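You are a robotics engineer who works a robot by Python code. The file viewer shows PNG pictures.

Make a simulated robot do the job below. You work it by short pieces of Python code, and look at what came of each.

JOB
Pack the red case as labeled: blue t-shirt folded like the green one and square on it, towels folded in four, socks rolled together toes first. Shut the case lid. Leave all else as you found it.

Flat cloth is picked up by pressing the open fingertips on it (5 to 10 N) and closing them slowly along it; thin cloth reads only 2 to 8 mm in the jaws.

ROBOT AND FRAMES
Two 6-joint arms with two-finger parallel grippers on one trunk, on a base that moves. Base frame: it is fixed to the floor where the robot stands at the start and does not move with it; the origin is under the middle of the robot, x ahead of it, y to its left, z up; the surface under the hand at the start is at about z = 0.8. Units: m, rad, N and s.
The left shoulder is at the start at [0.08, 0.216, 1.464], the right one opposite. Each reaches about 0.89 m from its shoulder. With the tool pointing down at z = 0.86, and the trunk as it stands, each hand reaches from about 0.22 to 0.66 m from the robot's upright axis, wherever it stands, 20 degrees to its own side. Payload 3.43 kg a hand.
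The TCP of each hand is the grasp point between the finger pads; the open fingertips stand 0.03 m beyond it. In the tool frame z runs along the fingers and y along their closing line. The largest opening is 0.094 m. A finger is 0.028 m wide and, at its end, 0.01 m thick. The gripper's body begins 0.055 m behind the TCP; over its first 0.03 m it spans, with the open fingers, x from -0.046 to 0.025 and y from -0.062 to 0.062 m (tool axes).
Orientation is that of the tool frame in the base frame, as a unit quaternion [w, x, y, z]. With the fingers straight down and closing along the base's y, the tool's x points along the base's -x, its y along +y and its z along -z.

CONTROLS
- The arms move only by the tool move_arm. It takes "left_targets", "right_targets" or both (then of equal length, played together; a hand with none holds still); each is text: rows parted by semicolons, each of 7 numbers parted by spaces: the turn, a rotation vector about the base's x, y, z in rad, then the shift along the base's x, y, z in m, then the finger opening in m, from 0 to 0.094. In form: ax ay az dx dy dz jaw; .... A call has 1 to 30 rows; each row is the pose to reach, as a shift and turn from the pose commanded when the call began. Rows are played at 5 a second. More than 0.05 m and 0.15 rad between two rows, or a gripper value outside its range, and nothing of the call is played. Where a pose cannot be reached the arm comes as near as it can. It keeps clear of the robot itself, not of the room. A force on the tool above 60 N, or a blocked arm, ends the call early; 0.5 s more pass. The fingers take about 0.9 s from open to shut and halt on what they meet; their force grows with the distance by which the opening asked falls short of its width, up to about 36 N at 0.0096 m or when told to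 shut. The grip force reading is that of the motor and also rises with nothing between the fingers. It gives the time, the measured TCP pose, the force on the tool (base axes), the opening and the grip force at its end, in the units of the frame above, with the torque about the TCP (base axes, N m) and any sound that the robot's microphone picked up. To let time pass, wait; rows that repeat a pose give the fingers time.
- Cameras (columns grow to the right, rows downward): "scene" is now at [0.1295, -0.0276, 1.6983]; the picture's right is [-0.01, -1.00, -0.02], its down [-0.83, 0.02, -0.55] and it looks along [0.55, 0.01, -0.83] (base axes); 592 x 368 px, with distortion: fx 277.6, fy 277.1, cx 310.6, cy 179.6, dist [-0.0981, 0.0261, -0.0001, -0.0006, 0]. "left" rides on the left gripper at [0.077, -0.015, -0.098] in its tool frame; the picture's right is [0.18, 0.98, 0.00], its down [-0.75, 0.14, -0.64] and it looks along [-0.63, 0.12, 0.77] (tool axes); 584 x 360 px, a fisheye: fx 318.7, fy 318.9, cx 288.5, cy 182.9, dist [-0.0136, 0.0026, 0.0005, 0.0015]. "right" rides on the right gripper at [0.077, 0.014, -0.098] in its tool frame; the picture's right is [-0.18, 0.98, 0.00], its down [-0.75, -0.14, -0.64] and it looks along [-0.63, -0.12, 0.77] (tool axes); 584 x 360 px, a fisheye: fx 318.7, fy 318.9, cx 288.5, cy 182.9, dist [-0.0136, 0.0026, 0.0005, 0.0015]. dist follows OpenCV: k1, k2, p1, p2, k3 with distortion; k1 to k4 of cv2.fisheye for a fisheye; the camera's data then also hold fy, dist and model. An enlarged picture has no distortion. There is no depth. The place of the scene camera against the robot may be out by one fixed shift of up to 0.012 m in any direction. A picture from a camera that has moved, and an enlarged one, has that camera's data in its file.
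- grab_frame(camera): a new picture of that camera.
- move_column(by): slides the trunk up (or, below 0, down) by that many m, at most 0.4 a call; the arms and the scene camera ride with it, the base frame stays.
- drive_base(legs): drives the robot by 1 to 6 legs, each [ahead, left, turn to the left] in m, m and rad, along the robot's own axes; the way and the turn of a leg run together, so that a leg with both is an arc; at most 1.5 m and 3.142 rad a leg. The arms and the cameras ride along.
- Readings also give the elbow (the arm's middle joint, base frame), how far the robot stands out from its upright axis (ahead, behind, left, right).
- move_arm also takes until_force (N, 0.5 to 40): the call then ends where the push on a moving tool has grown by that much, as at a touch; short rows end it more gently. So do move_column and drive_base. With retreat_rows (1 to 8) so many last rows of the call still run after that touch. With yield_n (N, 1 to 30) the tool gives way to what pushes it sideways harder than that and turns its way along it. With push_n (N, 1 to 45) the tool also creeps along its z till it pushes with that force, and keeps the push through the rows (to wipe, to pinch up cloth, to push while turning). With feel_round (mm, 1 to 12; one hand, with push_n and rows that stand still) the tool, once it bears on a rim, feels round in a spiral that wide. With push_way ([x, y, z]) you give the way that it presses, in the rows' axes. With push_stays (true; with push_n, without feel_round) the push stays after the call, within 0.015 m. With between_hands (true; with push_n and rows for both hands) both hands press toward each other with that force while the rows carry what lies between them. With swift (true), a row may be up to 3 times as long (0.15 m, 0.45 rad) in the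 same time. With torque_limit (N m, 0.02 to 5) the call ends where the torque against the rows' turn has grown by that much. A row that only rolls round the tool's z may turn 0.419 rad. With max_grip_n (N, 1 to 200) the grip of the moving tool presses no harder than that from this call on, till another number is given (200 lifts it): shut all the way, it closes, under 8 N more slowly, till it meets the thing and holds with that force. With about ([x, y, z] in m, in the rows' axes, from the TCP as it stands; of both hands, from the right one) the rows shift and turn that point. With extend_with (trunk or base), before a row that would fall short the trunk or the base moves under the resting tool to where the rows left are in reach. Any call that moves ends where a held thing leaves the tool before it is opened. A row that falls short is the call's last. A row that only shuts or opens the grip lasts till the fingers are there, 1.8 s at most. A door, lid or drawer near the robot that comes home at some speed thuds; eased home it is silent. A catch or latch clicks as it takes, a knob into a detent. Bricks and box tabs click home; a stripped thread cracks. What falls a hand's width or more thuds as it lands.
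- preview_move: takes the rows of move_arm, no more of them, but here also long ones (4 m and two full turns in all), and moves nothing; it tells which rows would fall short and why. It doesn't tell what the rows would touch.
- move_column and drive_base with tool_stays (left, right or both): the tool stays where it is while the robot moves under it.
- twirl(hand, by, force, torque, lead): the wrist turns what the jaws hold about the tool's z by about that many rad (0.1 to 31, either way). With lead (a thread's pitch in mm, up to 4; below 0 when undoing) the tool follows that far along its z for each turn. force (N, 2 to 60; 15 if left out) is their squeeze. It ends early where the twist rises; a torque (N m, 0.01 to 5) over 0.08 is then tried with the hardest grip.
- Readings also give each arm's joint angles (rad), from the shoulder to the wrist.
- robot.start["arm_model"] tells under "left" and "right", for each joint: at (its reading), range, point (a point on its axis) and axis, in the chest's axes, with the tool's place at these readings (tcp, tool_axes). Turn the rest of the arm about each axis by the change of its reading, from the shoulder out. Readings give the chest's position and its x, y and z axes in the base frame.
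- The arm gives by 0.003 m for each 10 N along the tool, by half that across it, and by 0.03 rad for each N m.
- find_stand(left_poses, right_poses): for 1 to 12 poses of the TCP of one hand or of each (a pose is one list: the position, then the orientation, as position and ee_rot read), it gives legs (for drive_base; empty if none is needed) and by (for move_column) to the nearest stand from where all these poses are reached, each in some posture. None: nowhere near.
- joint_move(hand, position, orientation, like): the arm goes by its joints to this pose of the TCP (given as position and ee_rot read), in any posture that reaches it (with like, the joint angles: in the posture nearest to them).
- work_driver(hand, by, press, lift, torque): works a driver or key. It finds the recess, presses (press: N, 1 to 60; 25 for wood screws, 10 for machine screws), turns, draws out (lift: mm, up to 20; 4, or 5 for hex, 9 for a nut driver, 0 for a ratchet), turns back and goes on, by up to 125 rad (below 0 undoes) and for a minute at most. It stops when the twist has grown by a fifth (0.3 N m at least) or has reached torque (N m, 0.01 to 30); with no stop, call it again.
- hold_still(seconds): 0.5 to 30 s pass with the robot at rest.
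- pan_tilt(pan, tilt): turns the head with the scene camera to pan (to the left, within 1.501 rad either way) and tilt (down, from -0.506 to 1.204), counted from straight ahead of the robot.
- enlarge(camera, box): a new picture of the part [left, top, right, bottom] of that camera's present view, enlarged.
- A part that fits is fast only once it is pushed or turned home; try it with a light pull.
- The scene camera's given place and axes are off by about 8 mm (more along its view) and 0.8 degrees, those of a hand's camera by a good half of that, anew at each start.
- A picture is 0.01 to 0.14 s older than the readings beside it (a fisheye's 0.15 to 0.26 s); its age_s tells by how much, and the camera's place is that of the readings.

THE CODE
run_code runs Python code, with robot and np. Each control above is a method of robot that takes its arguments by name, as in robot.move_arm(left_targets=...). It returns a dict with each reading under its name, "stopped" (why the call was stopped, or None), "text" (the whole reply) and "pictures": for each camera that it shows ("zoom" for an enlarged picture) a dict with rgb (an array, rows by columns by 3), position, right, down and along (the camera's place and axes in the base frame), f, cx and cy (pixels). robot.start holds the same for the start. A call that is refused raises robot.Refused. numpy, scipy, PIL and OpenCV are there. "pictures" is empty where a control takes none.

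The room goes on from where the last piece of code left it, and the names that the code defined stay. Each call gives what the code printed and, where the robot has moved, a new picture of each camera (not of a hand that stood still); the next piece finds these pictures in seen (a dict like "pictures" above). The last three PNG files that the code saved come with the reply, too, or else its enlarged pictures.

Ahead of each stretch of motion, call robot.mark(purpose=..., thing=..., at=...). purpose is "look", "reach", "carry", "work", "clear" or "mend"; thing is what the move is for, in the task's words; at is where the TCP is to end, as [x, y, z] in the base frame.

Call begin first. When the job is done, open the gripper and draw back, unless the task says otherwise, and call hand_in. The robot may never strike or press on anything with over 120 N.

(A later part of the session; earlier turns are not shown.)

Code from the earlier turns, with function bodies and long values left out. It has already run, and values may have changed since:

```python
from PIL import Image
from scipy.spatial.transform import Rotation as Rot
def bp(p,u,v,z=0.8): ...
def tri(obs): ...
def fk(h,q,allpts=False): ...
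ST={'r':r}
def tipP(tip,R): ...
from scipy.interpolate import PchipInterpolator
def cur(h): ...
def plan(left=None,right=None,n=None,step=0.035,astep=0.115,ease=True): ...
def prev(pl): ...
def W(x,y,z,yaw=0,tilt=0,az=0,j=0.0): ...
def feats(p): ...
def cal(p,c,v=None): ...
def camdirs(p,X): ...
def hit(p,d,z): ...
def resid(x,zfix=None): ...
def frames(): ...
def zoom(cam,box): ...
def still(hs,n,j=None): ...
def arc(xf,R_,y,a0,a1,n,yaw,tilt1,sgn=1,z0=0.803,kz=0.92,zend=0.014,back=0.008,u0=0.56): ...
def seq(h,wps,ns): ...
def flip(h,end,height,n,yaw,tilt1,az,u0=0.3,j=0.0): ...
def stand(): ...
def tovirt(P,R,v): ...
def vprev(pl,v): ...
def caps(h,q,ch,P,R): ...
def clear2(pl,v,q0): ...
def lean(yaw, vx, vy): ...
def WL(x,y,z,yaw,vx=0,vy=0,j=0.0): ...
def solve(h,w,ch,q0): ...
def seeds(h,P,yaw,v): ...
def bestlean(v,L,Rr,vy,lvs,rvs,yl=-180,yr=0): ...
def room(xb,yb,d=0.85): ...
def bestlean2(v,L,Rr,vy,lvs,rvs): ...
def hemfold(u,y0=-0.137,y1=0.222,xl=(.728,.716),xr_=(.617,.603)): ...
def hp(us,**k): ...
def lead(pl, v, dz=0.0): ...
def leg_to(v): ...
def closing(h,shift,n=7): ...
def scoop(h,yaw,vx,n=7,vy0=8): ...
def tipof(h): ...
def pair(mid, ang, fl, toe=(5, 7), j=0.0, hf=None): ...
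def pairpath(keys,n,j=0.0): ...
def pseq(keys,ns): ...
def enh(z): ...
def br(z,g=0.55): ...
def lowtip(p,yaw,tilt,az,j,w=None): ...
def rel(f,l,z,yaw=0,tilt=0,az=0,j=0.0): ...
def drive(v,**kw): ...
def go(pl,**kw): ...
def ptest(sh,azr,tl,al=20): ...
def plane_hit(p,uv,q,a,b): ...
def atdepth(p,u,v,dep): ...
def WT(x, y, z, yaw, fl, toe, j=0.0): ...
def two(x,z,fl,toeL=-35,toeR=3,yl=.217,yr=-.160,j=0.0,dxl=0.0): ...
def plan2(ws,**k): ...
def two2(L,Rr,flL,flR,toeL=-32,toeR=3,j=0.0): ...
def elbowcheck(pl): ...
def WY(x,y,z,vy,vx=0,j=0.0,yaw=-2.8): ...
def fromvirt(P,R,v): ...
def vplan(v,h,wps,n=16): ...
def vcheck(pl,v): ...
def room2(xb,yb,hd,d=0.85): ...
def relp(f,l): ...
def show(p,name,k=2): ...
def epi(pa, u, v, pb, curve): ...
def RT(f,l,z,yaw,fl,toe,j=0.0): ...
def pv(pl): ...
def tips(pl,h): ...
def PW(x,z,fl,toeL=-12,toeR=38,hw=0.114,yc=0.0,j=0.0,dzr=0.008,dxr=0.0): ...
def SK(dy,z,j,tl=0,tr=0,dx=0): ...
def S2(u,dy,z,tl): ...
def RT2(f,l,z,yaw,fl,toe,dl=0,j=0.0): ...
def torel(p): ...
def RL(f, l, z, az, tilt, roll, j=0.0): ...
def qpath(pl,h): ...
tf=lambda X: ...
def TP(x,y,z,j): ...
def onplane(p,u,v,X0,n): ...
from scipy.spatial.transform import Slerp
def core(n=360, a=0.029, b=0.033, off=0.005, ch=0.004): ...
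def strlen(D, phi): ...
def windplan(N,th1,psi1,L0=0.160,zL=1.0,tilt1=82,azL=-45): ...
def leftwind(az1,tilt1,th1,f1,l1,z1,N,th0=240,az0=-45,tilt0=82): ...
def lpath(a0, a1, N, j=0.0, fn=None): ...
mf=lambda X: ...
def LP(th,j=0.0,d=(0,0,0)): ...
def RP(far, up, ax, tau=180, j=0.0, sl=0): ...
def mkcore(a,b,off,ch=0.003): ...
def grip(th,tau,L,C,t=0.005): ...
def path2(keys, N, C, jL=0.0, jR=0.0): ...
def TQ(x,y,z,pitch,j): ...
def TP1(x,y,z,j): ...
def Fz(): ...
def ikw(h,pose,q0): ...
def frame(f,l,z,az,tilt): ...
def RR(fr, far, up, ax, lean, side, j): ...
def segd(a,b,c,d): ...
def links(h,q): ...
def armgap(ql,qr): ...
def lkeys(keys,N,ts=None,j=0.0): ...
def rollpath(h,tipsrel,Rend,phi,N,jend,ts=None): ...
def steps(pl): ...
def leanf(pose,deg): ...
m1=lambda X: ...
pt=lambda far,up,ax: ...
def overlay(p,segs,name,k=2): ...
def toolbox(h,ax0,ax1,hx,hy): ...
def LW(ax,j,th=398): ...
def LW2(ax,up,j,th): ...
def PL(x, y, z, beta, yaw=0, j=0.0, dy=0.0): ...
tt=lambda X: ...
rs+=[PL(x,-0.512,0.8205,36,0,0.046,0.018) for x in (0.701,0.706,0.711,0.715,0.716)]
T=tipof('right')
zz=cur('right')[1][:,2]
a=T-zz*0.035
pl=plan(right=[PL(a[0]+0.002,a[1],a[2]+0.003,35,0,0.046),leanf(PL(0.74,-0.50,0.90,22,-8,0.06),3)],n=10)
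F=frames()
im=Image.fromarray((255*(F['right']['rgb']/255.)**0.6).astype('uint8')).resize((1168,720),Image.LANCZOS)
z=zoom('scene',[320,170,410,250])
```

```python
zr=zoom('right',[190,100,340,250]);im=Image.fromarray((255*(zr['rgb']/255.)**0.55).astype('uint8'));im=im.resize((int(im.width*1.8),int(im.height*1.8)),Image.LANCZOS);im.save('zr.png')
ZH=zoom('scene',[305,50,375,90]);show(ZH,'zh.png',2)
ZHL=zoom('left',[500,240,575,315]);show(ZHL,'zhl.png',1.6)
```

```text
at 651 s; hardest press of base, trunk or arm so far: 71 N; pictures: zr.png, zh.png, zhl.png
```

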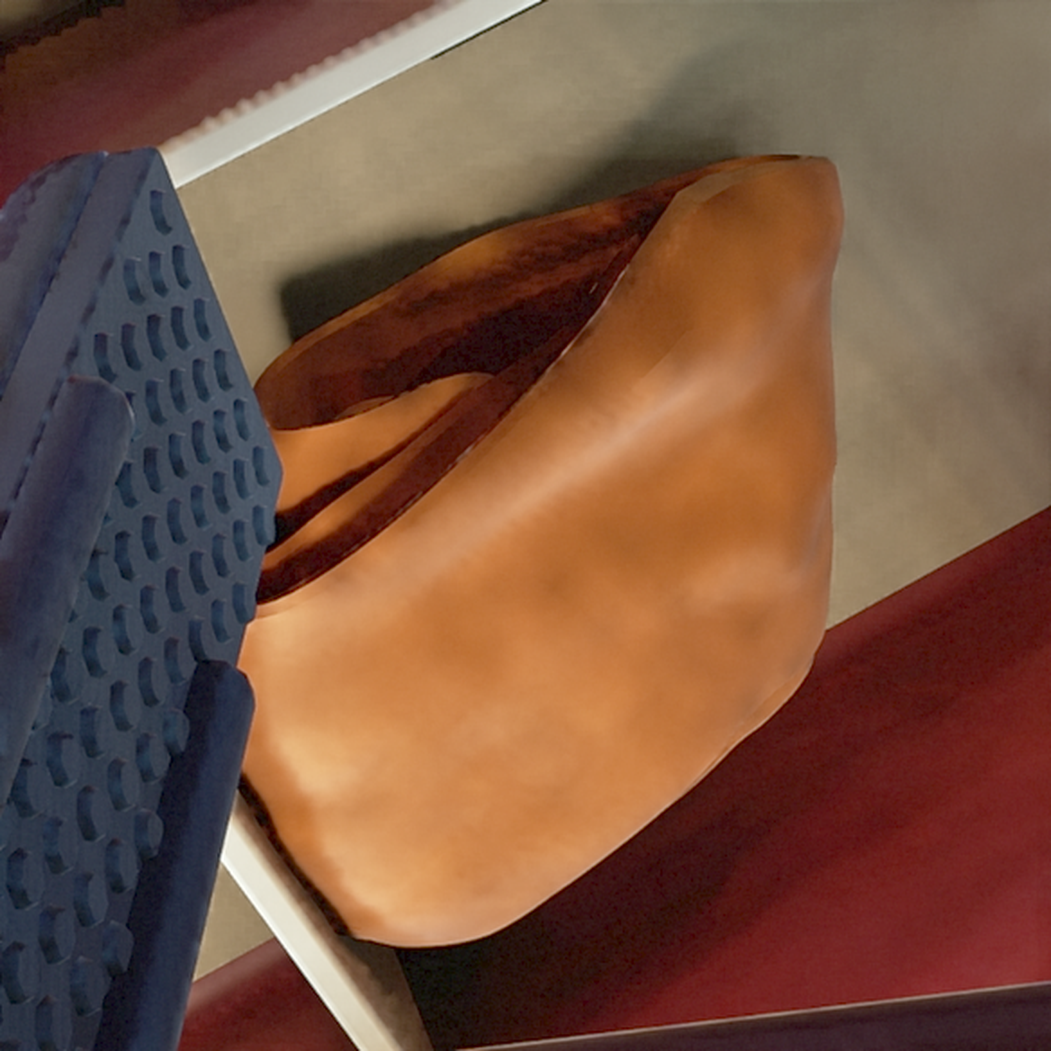

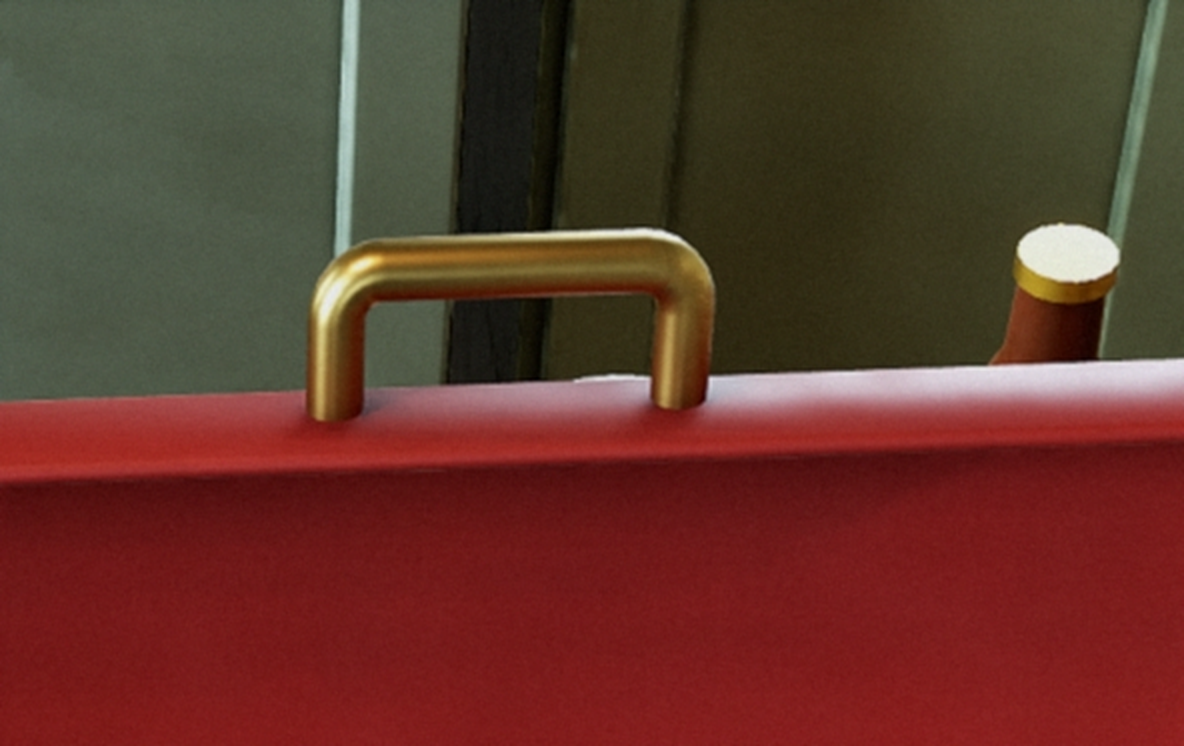

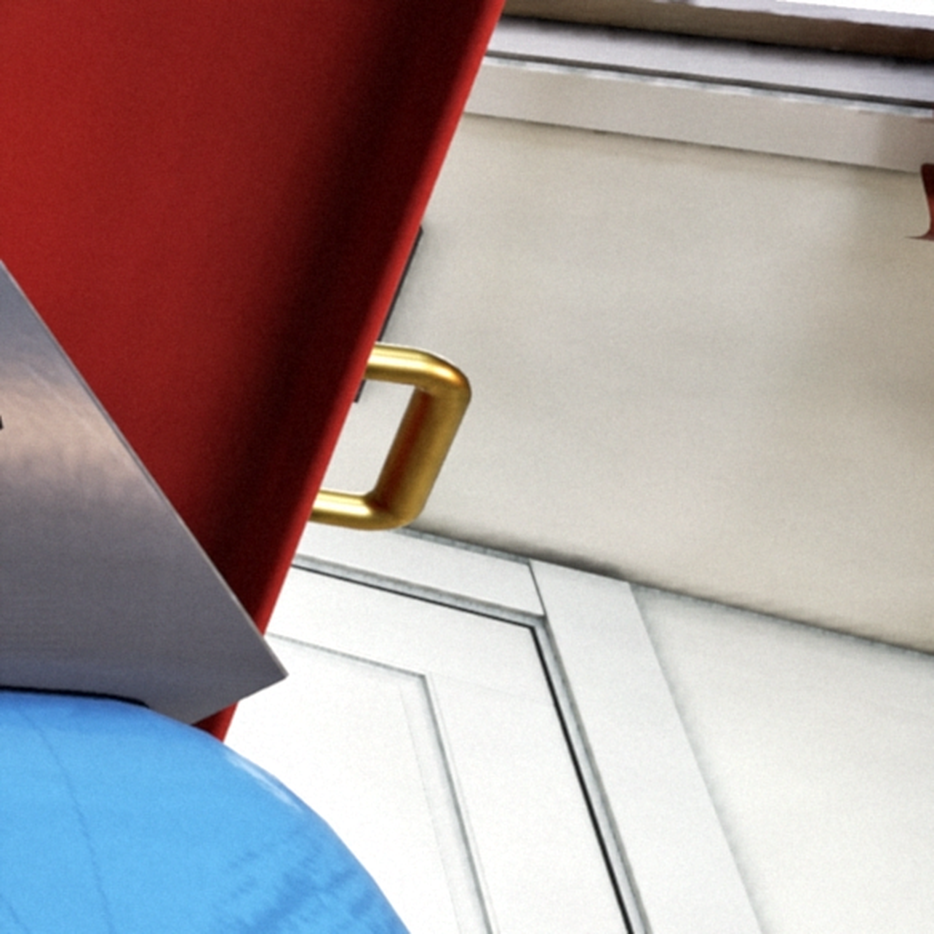

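```python
HL,e1=tri([(ZH,338/2,271/2),(ZHL,448/1.6,380/1.6)]);HR,e2=tri([(ZH,686/2,259/2),(ZHL,385/1.6,516/1.6)])
print(HL,e1,HR,e2)
print('bar dia',62/2/ZH['f']*np.linalg.norm(HL-ZH['position']))
ZG1=zoom('scene',[258,140,318,180]);show(ZG1,'a.png',2)
ZG2=zoom('scene',[355,140,415,180]);show(ZG2,'b.png',2)
show(F['left'],'left.png',2)
```

```text
[ 0.9914 -0.4231  1.2257] [0.0007996885483130964, 0.000799688548312862] [ 0.9941 -0.4821  1.225 ] [0.0001787246967962986, 0.0001787246967962492]
bar dia 0.011442789967597147
at 651 s; hardest press of base, trunk or arm so far: 71 N; pictures: a.png, b.png, left.png
```

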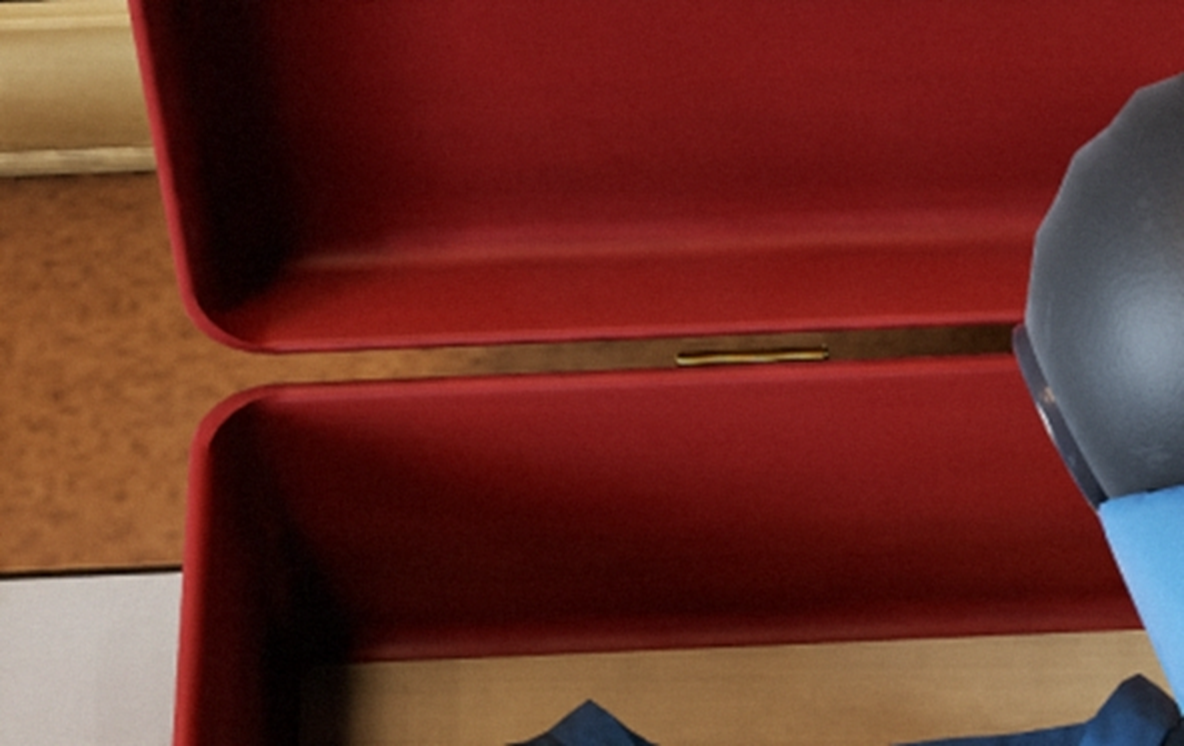

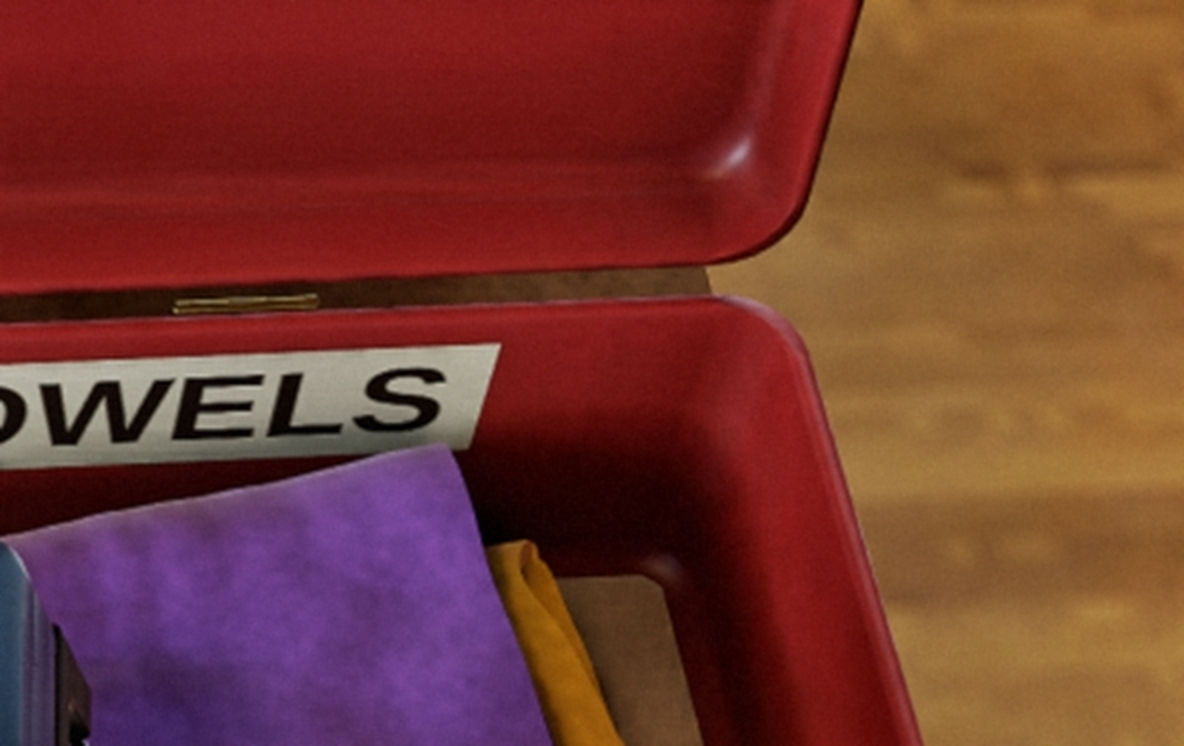

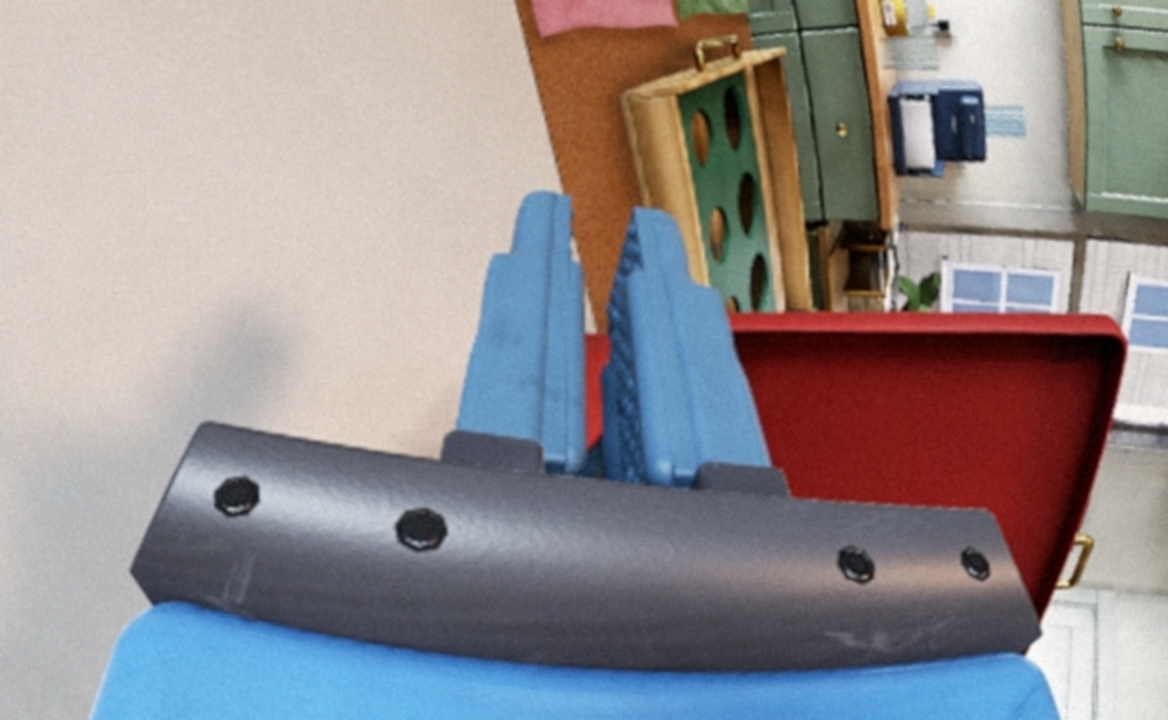

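```python
for zz in (0.886,0.890):
    print('hinge',np.round(bp(ZG1,752/2,356/2,zz),4),np.round(bp(ZG2,246/2,303/2,zz),4),'back rim',np.round(bp(ZG1,600/2,371/2,zz),4),np.round(bp(ZG2,500/2,303/2,zz),4))
Zf=zoom('scene',[258,215,338,262]);show(Zf,'a.png',2)
Zt=zoom('scene',[248,60,288,90]);show(Zt,'b.png',2)
Ztl=zoom('left',[520,140,580,200]);show(Ztl,'c.png',1.4)
print('rim by right cam',np.round(bp(F['right'],930/2,362/2,0.886),4))
```

```text
hinge [ 0.9236 -0.323   0.886 ] [ 0.9285 -0.5818  0.886 ] back rim [ 0.9209 -0.2932  0.886 ] [ 0.9266 -0.6323  0.886 ]
hinge [ 0.9203 -0.3232  0.89  ] [ 0.9252 -0.5807  0.89  ] back rim [ 0.9177 -0.2935  0.89  ] [ 0.9233 -0.6309  0.89  ]
rim by right cam [ 0.6093 -0.6392  0.886 ]
at 651 s; hardest press of base, trunk or arm so far: 71 N; pictures: a.png, b.png, c.png
```

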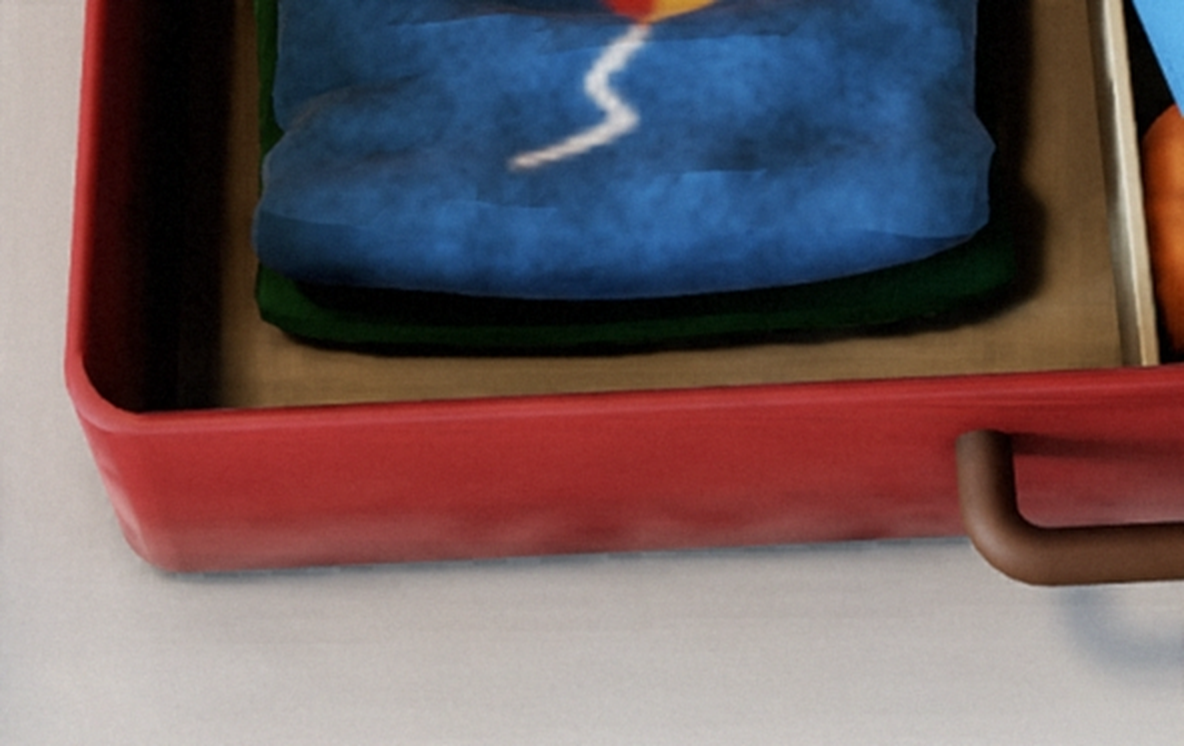

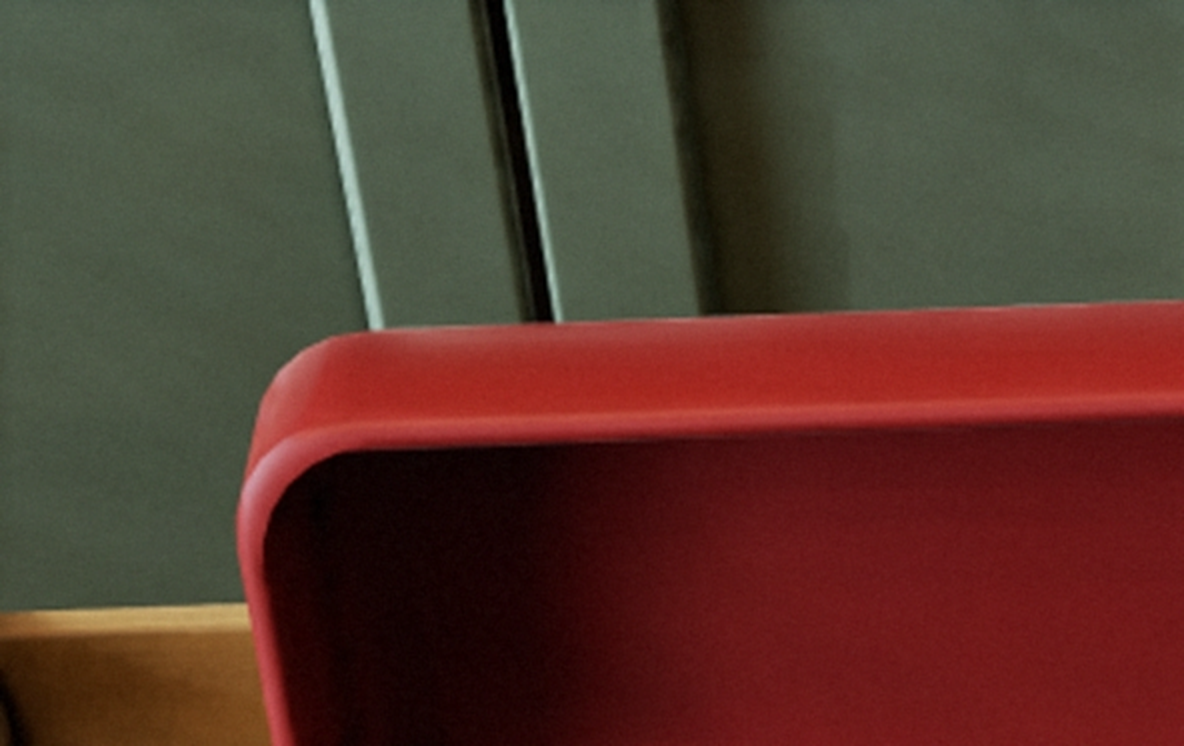

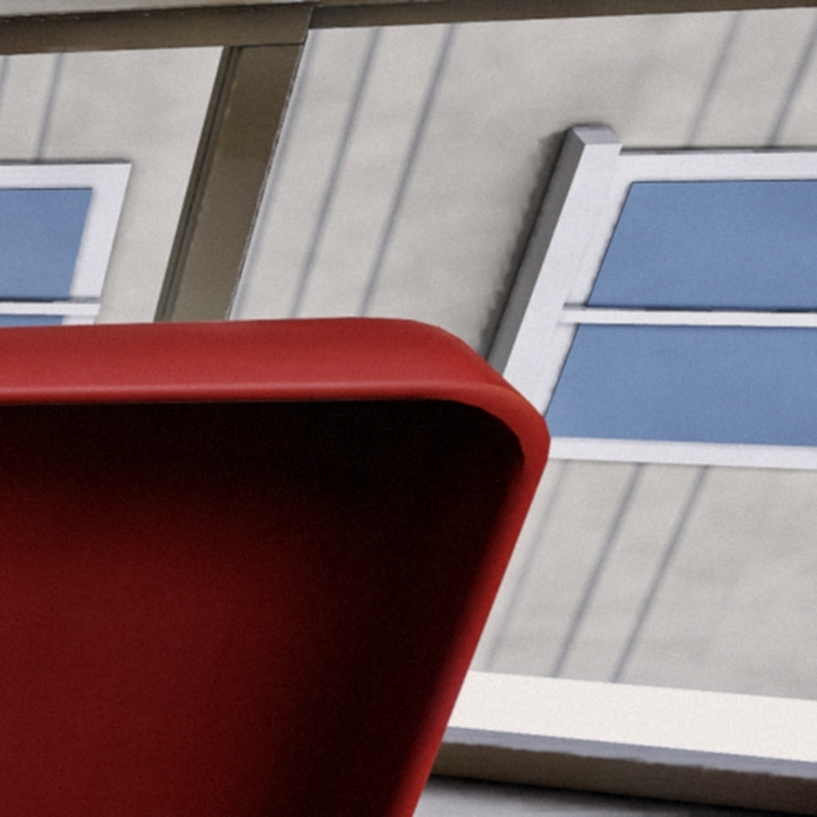

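```python
print('front rim',np.round(bp(Zf,300/2,425/2,0.886),4),np.round(bp(Zf,1100/2,386/2,0.886),4),'foot',np.round(bp(Zf,600/2,556/2,0.80),4))
Xc,e=tri([(Zt,283/2,458/2),(Ztl,503/1.4,408/1.4)]);print('lid corner',Xc,e)
HB=(HL+HR)/2;HG=np.array([0.926,-0.4525,0.887]);yawc=np.radians(1.1)
ex=np.array([np.cos(yawc),np.sin(yawc),0]);ey=np.array([-np.sin(yawc),np.cos(yawc),0]);ez=np.array([0,0,1.])
d=Xc-HG;print('lid angle',np.degrees(np.arctan2(d@ez,-d@ex)),np.hypot(d@ez,d@ex))
d=HB-HG;RB=np.hypot(d@ez,d@ex);AB=np.degrees(np.arctan2(d@ez,-d@ex));print('bar',RB,AB,d@ey)
def LID(a,al,dep=0.013,j=0.0,dr=0.0,side=0.0):
    # bar at angle a (deg above the horizontal, toward the robot); tool leaned forward by al from straight down; camera on the right
    B=HG+(RB+dr)*(-ex*np.cos(np.radians(a))+ez*np.sin(np.radians(a)))
    zz=ex*np.sin(np.radians(al))-ez*np.cos(np.radians(al));xx=-ey;R=np.c_[xx,np.cross(zz,xx),zz]
    return (tipP(B+zz*dep+R[:,1]*side,R),R,j)
q=ST['r']['right_joint angles']
for a,al in [(AB,35),(AB,40),(AB,45),(AB,50),(85,42),(65,40),(45,40),(25,42),(10,45),(3,45),(3,55)]:
    q,e,m=ikw('right',LID(a,al),q);el=fk('right',q,True)[2]
    print(round(a),al,np.round(q,2),round(e,4),'elbow',np.round(el[3],2),'wrist',np.round(el[5],2))
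print(ST['r']['trunk travel left (down, up)'] if 'trunk travel left (down, up)' in ST['r'] else '',stand())
```

```text
front rim [ 0.6028 -0.2683  0.886 ] [ 0.606  -0.4319  0.886 ] foot [ 0.6057 -0.3252  0.8   ]
lid corner [ 0.9726 -0.2199  1.1979] [5.1731713457173416e-05, 5.173171345717335e-05]
lid angle 99.32009921293704 0.3150395336068102
bar 0.34488865377961675 101.16193343321825 -0.0014035087505792118
101 35 [-0.2   1.06  0.    1.02 -0.09 -1.48 -1.42] 0.0 elbow [ 0.39 -0.13 -0.14] wrist [ 0.68 -0.07 -0.02]
101 40 [-0.2   0.99  0.    1.12 -0.1  -1.44 -1.42] 0.0 elbow [ 0.38 -0.13 -0.17] wrist [ 0.67 -0.07 -0.03]
101 45 [-0.21  0.93  0.    1.21 -0.12 -1.37 -1.42] 0.0 elbow [ 0.37 -0.13 -0.19] wrist [ 0.65 -0.07 -0.05]
101 50 [-0.21  0.87  0.    1.28 -0.13 -1.3  -1.41] 0.0 elbow [ 0.36 -0.13 -0.2 ] wrist [ 0.64 -0.07 -0.06]
85 42 [-0.24  0.74  0.    1.66 -0.13 -1.69 -1.43] 0.0 elbow [ 0.33 -0.13 -0.24] wrist [ 0.57 -0.07 -0.03]
65 40 [-0.29  0.48  0.    2.08 -0.16 -1.89 -1.42] 0.0 elbow [ 0.26 -0.14 -0.3 ] wrist [ 0.46 -0.08 -0.06]
45 40 [-0.38  0.14  0.    2.34 -0.21 -1.81 -1.35] 0.0 elbow [ 0.15 -0.17 -0.35] wrist [ 0.36 -0.08 -0.13]
25 42 [-0.48 -0.24  0.    2.35 -0.29 -1.45 -1.18] 0.0 elbow [ 0.03 -0.22 -0.36] wrist [ 0.28 -0.08 -0.23]
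10 45 [-0.56 -0.41  0.    2.17 -0.4  -1.1  -0.98] 0.0 elbow [-0.02 -0.26 -0.35] wrist [ 0.25 -0.09 -0.32]
3 45 [-0.58 -0.42  0.    2.05 -0.44 -0.98 -0.9 ] 0.0 elbow [-0.03 -0.26 -0.35] wrist [ 0.24 -0.09 -0.36]
3 55 [-0.65 -0.47  0.    1.99 -0.7  -0.8  -0.64] 0.0 elbow [-0.03 -0.28 -0.34] wrist [ 0.22 -0.09 -0.39]
[-0.756, 0.084] [ 0.1787 -0.3493 -0.014  -0.0416]
at 651 s; hardest press of base, trunk or arm so far: 71 N; pictures: none, as the robot has not moved
```

```python
alf=PchipInterpolator([1.8,25,60,85,AB],[28,37,44,41,36])
q=ST['r']['right_joint angles']
for a in (AB,85,70,55,40,25,12,1.8):
    q,e,m=ikw('right',LID(a,float(alf(a))),q);el=fk('right',q,True)[2]
    S=el[3]+(el[5]-el[3])*np.linspace(0,1,20)[:,None]
    print(round(a),np.round(q,2),round(e,4),round(np.min(np.hypot(np.maximum(S[:,0]-0.015,0),S[:,1])),3))
pre=LID(AB,36,-0.045,0.034,side=0)
print(np.round(pre[0]+0.03*pre[1][:,2],3),np.round(pre[1],2))
w1=leanf(PL(0.77,-0.49,1.0,10,-25,0.05),14)
Rm=Slerp([0,1],Rot.from_matrix([w1[1],pre[1]]))(0.6).as_matrix()
w2=(tipP([0.85,-0.465,1.20],Rm),Rm,0.04)
pl=plan(right=[w1,w2,pre]);print(len(pl['right']),steps(pl))
qq=qpath(pl,'right')
for i in range(0,len(qq),2):
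    P,R,_=pl['right'][i];print(qq[i],np.round(P+0.03*R[:,2],3),np.round(P+R@np.array([0.10,0.014,-0.105]),3))
print(pv(pl))
```

```text
101 [-0.2   1.04  0.    1.04 -0.09 -1.48 -1.42] 0.0 0.399
85 [-0.24  0.75  0.    1.65 -0.12 -1.7  -1.43] 0.0 0.346
70 [-0.28  0.52  0.    2.02 -0.16 -1.8  -1.42] 0.0 0.293
55 [-0.34  0.28  0.    2.26 -0.21 -1.8  -1.39] 0.0 0.237
40 [-0.4   0.03  0.    2.37 -0.23 -1.73 -1.32] 0.0 0.205
25 [-0.46 -0.18  0.    2.34 -0.24 -1.57 -1.22] 0.0 0.202
12 [-0.48 -0.28  0.    2.21 -0.22 -1.42 -1.15] 0.0 0.201
2 [-0.47 -0.29  0.    2.05 -0.19 -1.33 -1.13] 0.0 0.202
[ 0.966 -0.452  1.262] [[ 0.02 -0.81  0.59]
 [-1.   -0.02  0.01]
 [-0.   -0.59 -0.81]]
15 {'right': (np.float64(0.041), 0.141)}
[-0.32  0.46  0.    1.27 -0.35 -1.82 -2.73  0.  ] [ 0.745 -0.498  0.918] [ 0.838 -0.48   1.058]
[-0.31  0.47  0.    1.44 -0.32 -1.89 -2.63  0.  ] [ 0.76  -0.493  0.97 ] [ 0.836 -0.496  1.121]
[-0.28  0.53  0.    1.57 -0.26 -1.97 -2.47  0.  ] [ 0.781 -0.486  1.036] [ 0.834 -0.517  1.193]
[-0.25  0.62  0.    1.65 -0.19 -2.01 -2.25  0.01] [ 0.805 -0.477  1.113] [ 0.83  -0.538  1.268]
[-0.23  0.74  0.    1.65 -0.13 -2.01 -2.01  0.01] [ 0.836 -0.468  1.181] [ 0.827 -0.553  1.327]
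[-0.22  0.85  0.    1.56 -0.09 -1.97 -1.77  0.  ] [ 0.877 -0.461  1.223] [ 0.835 -0.559  1.353]
[-0.21  0.95  0.    1.41 -0.09 -1.81 -1.57  0.  ] [ 0.926 -0.455  1.249] [ 0.856 -0.558  1.363]
[-0.21  1.02  0.    1.26 -0.09 -1.67 -1.43  0.  ] [ 0.966 -0.452  1.262] [ 0.878 -0.553  1.363]
([], 'right hand would fall short: row 6, 7, 8, 9, 10 (row 6: joint 5 at its end (1 is at the shoulder); short by 0.011 m and 0.035 rad; another posture of the arm reaches the last pose; with extend_with the robot looks for a place from which the rows are in reach)')
at 651 s; hardest press of base, trunk or arm so far: 71 N; pictures: scene
```

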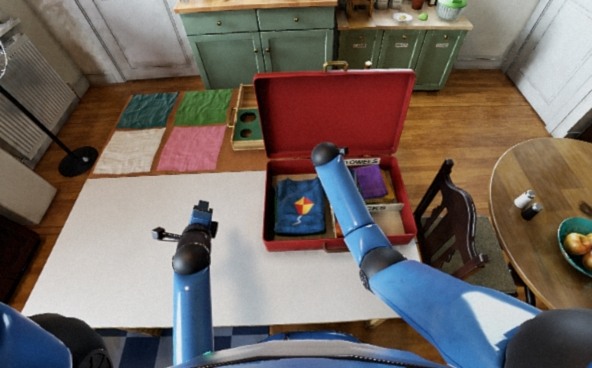

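```python
w1=leanf(PL(0.785,-0.49,1.0,10,-25,0.05),22)
Rw=Rot.from_rotvec([0,0,np.radians(0)]).as_matrix()
Rm=Slerp([0,1],Rot.from_matrix([w1[1],LID(AB,48)[1]]))(0.65).as_matrix()
w2=(tipP([0.875,-0.465,1.21],Rm),Rm,0.04)
pl=plan(right=[w1,w2,pre],step=0.03);print(len(pl['right']),steps(pl))
qq=qpath(pl,'right');print(qq[:,5].min());print(np.round(tips(pl,'right')[-6:],3))
c_=pv(pl);print(c_)
assert 'every row' in c_[1] and not c_[0]
robot.mark(purpose='reach',thing='case lid handle',at=[float(x) for x in LID(AB,36,0.012)[0]])
r=go(pl)
F=frames();show(F['right'],'right.png',2)
ZS_=zoom('scene',[255,140,425,260]);show(ZS_,'z.png',2)
```

```text
16 {'right': (np.float64(0.036), 0.139)}
-1.91
[[ 0.868 -0.466  1.202]
 [ 0.886 -0.463  1.221]
 [ 0.907 -0.46   1.235]
 [ 0.93  -0.457  1.247]
 [ 0.95  -0.454  1.256]
 [ 0.966 -0.452  1.262]]
([], 'every row is in reach')
t=655.2 stop=None
 l p=[ 0.6506 -0.0667  1.005 ] tip=[ 0.6763 -0.0603  0.9909] F=[0.9, 2.2, -1.3] w=0.0122 g=0.1 q=[ 0.16 -0.38  0.    2.14 -0.13 -0.69 -1.94]
 r p=[ 0.9481 -0.4526  1.286 ] tip=[ 0.9657 -0.4522  1.2617] F=[-0.2, -0.9, 0.1] w=0.0340 g=0.0 q=[-0.22  1.02  0.    1.28 -0.12 -1.68 -1.44]
  > right joints allow a turn about the tool's z of: [4.363, -1.571]
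  > hardest press of base, trunk or arm so far: 71 N
  > stops so far: 2
at 655 s; hardest press of base, trunk or arm so far: 71 N; pictures: scene, right, right.png, z.png
```

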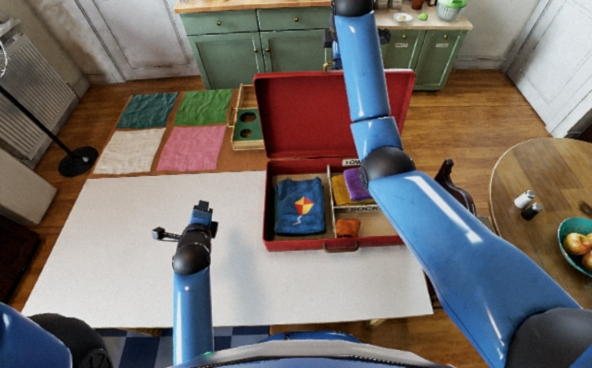

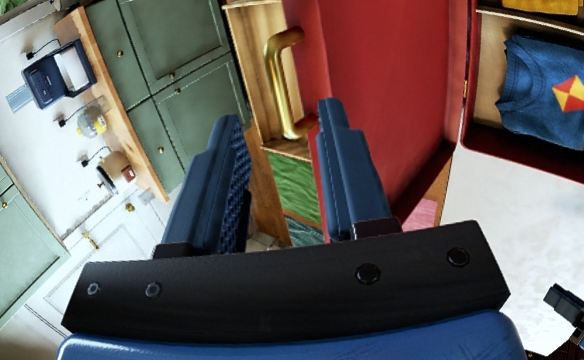

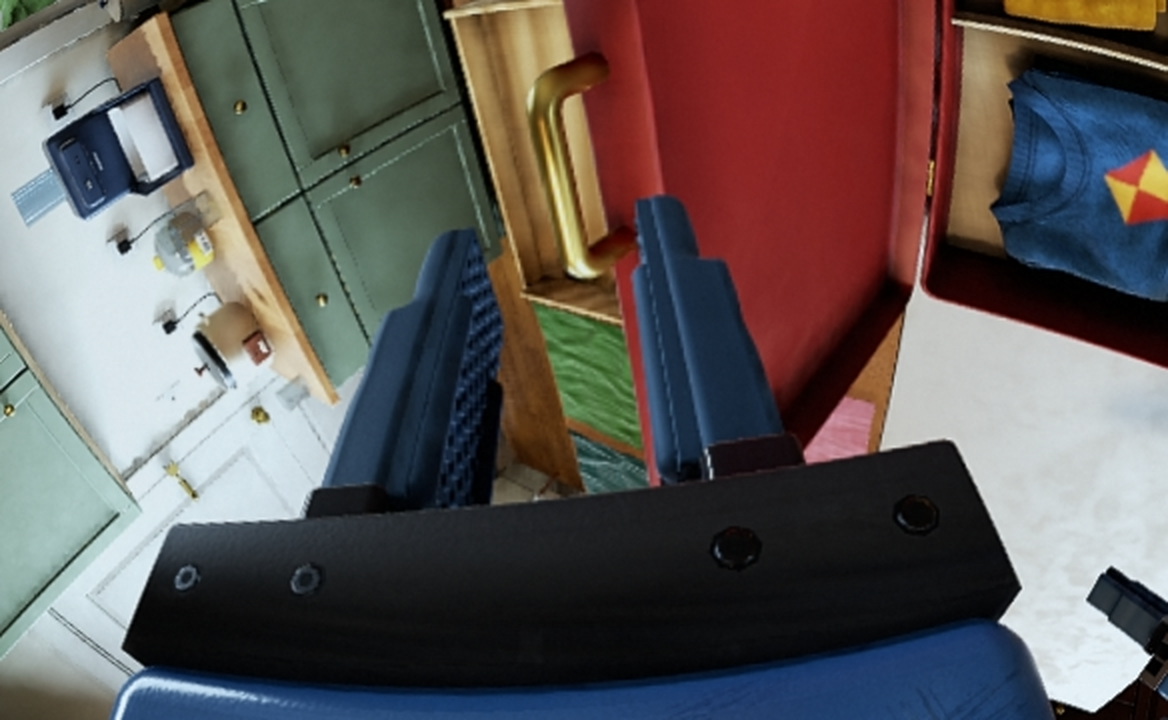

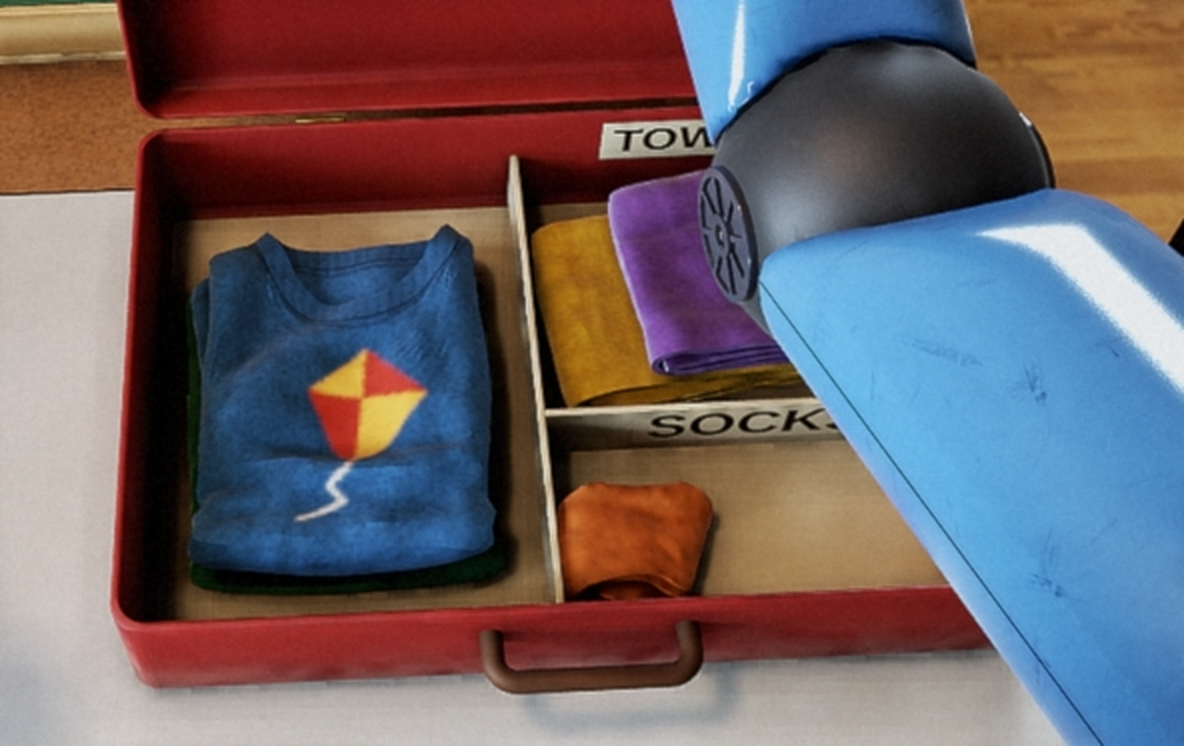

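```python
Zs=zoom('scene',[328,212,370,244]);im=Image.fromarray((255*(Zs['rgb']/255.)**0.65).astype('uint8'));im=im.resize((im.width*2,im.height*2),Image.LANCZOS);im.save('a.png')
ZR=zoom('right',[230,15,370,155]);
segs=[([HL,HR],'cyan')]+[([H_,H_-0.028*(-ex*np.cos(np.radians(99.3))+ez*np.sin(np.radians(99.3)))],'cyan') for H_ in (HL,HR)]
overlay(ZR,segs,'b.png',1.8)
ZK=zoom('right',[440,40,500,130]);segs=[([HG+ey*0.11,HG+ey*0.15],'cyan')];overlay(ZK,segs,'c.png',1.5)
```

```text
at 655 s; hardest press of base, trunk or arm so far: 71 N; pictures: a.png, b.png, c.png
```

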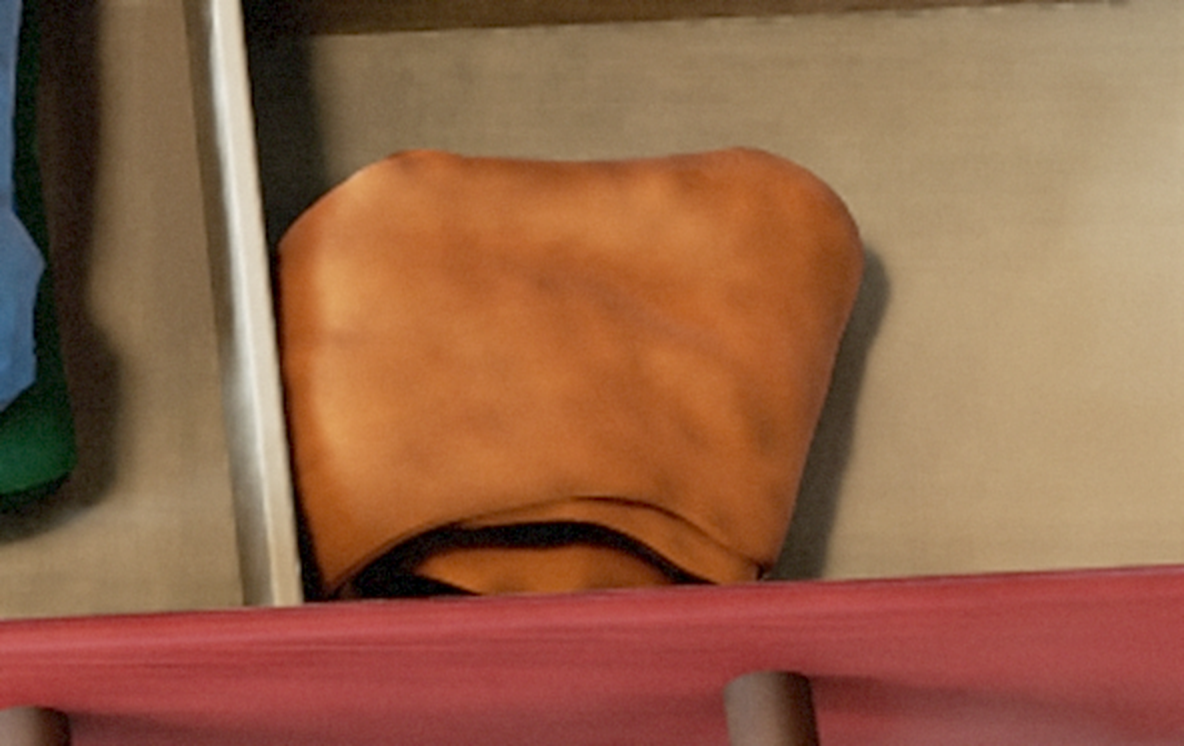

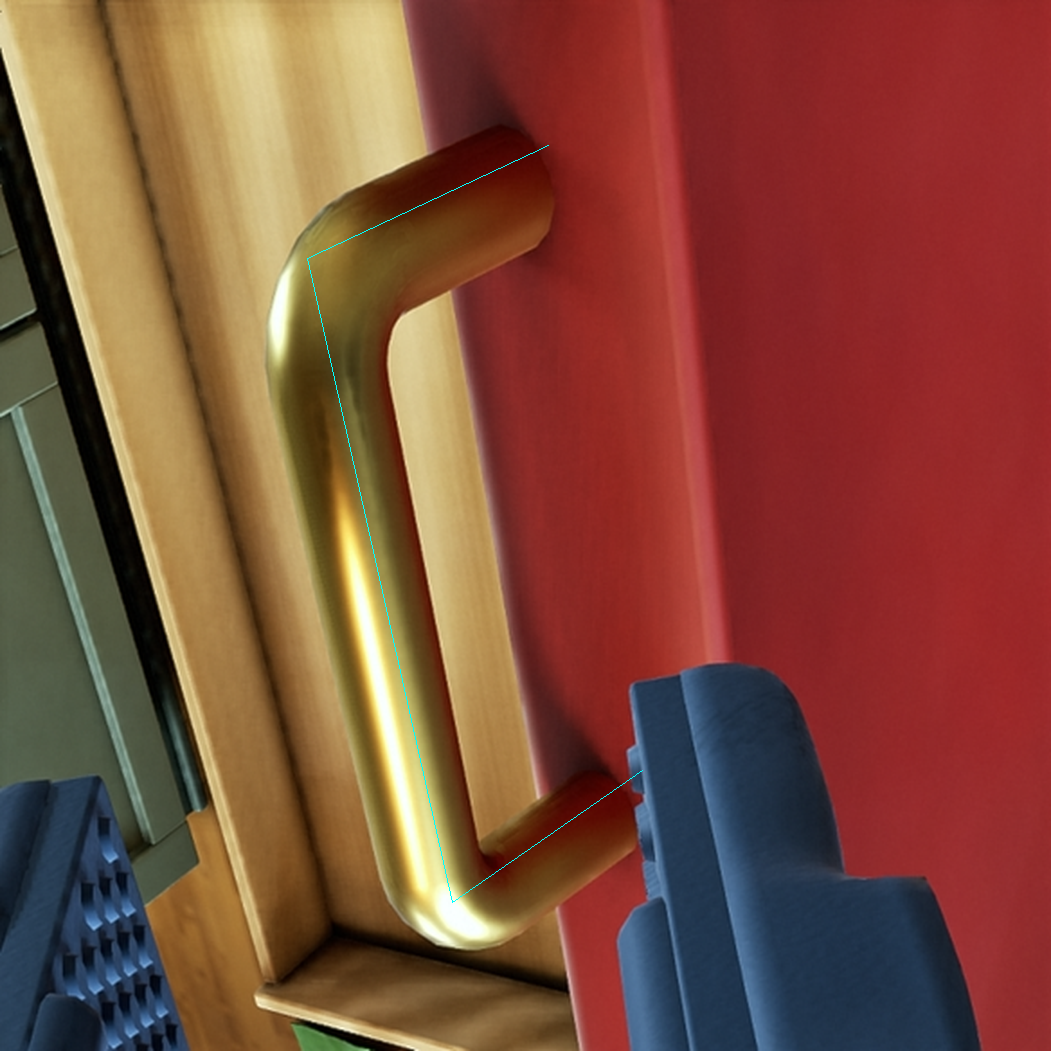

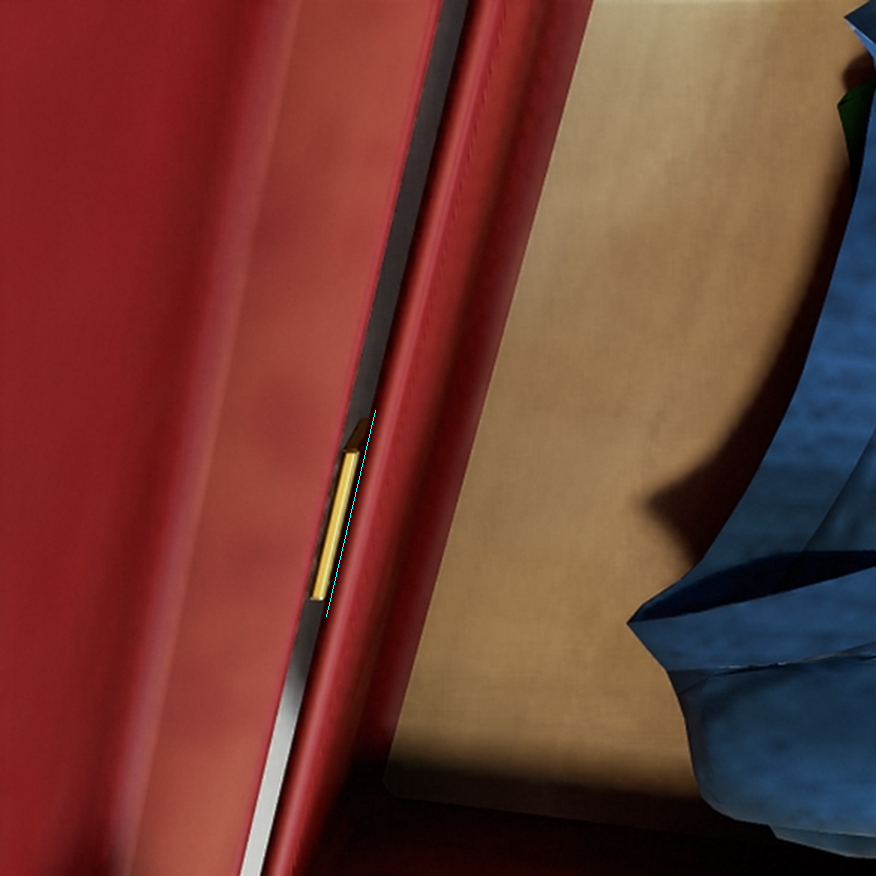

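```python
print('carry handle base',np.round(onplane(Zf,984/2,447/2,np.array([0.606,-0.4,0.85]),ex),4))
HB=HB+np.array([0.0,0.001,0.0]);HG=np.array([0.9285,-0.4505,0.885])
d=HB-HG;RB=np.hypot(d@ez,d@ex);AB=np.degrees(np.arctan2(d@ez,-d@ex));print(RB,AB,d@ey)
alf=PchipInterpolator([1.8,25,60,85,AB],[42,42,44,41,36])
rs=[LID(AB,36,dp,0.024,side=-0.002) for dp in (-0.039,-0.029,-0.018,-0.008,0.001,0.008,0.012)]
r=go({'right':rs})
F=frames();show(F['right'],'right0.png',2)
r=go({'right':[LID(AB,36,0.0125,j,side=s) for j,s in [(0.016,-0.001),(0.0,0.0),(0.0,0.0),(0.0,0.0),(0.0,0.0)]]},max_grip_n=12)
F=frames();show(F['right'],'right.png',2)
```

```text
carry handle base [ 0.6062 -0.409   0.8549]
0.3463750314610084 100.68912814927425 -0.0023553308567016333
t=656.8 stop=None
 l p=[ 0.6508 -0.0666  1.0048] tip=[ 0.6765 -0.0602  0.9907] F=[0.9, 2.3, -1.3] w=0.0122 g=0.1 q=[ 0.16 -0.38  0.    2.14 -0.13 -0.69 -1.94]
 r p=[ 0.9833 -0.4499  1.2411] tip=[ 1.001  -0.4495  1.2169] F=[-0.2, -2.8, 0.1] w=0.0241 g=0.0 q=[-0.22  1.04  0.    1.06 -0.11 -1.49 -1.42]
  > right joints allow a turn about the tool's z of: [4.363, -1.571]
  > hardest press of base, trunk or arm so far: 71 N
  > stops so far: 2
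t=658.2 stop=None
 l p=[ 0.6508 -0.0668  1.0049] tip=[ 0.6765 -0.0604  0.9908] F=[1.0, 2.1, -1.4] w=0.0122 g=0.0 q=[ 0.16 -0.38  0.    2.14 -0.13 -0.69 -1.94]
 r p=[ 0.9833 -0.4493  1.2402] tip=[ 1.001  -0.4491  1.216 ] F=[1.2, -3.1, 1.2] w=0.0096 g=20.8 q=[-0.22  1.04  0.    1.06 -0.12 -1.48 -1.4 ]
  > right joints allow a turn about the tool's z of: [4.363, -1.571]
  > hardest press of base, trunk or arm so far: 71 N
  > stops so far: 2
at 658 s; hardest press of base, trunk or arm so far: 71 N; pictures: scene, right, right0.png, right.png
```

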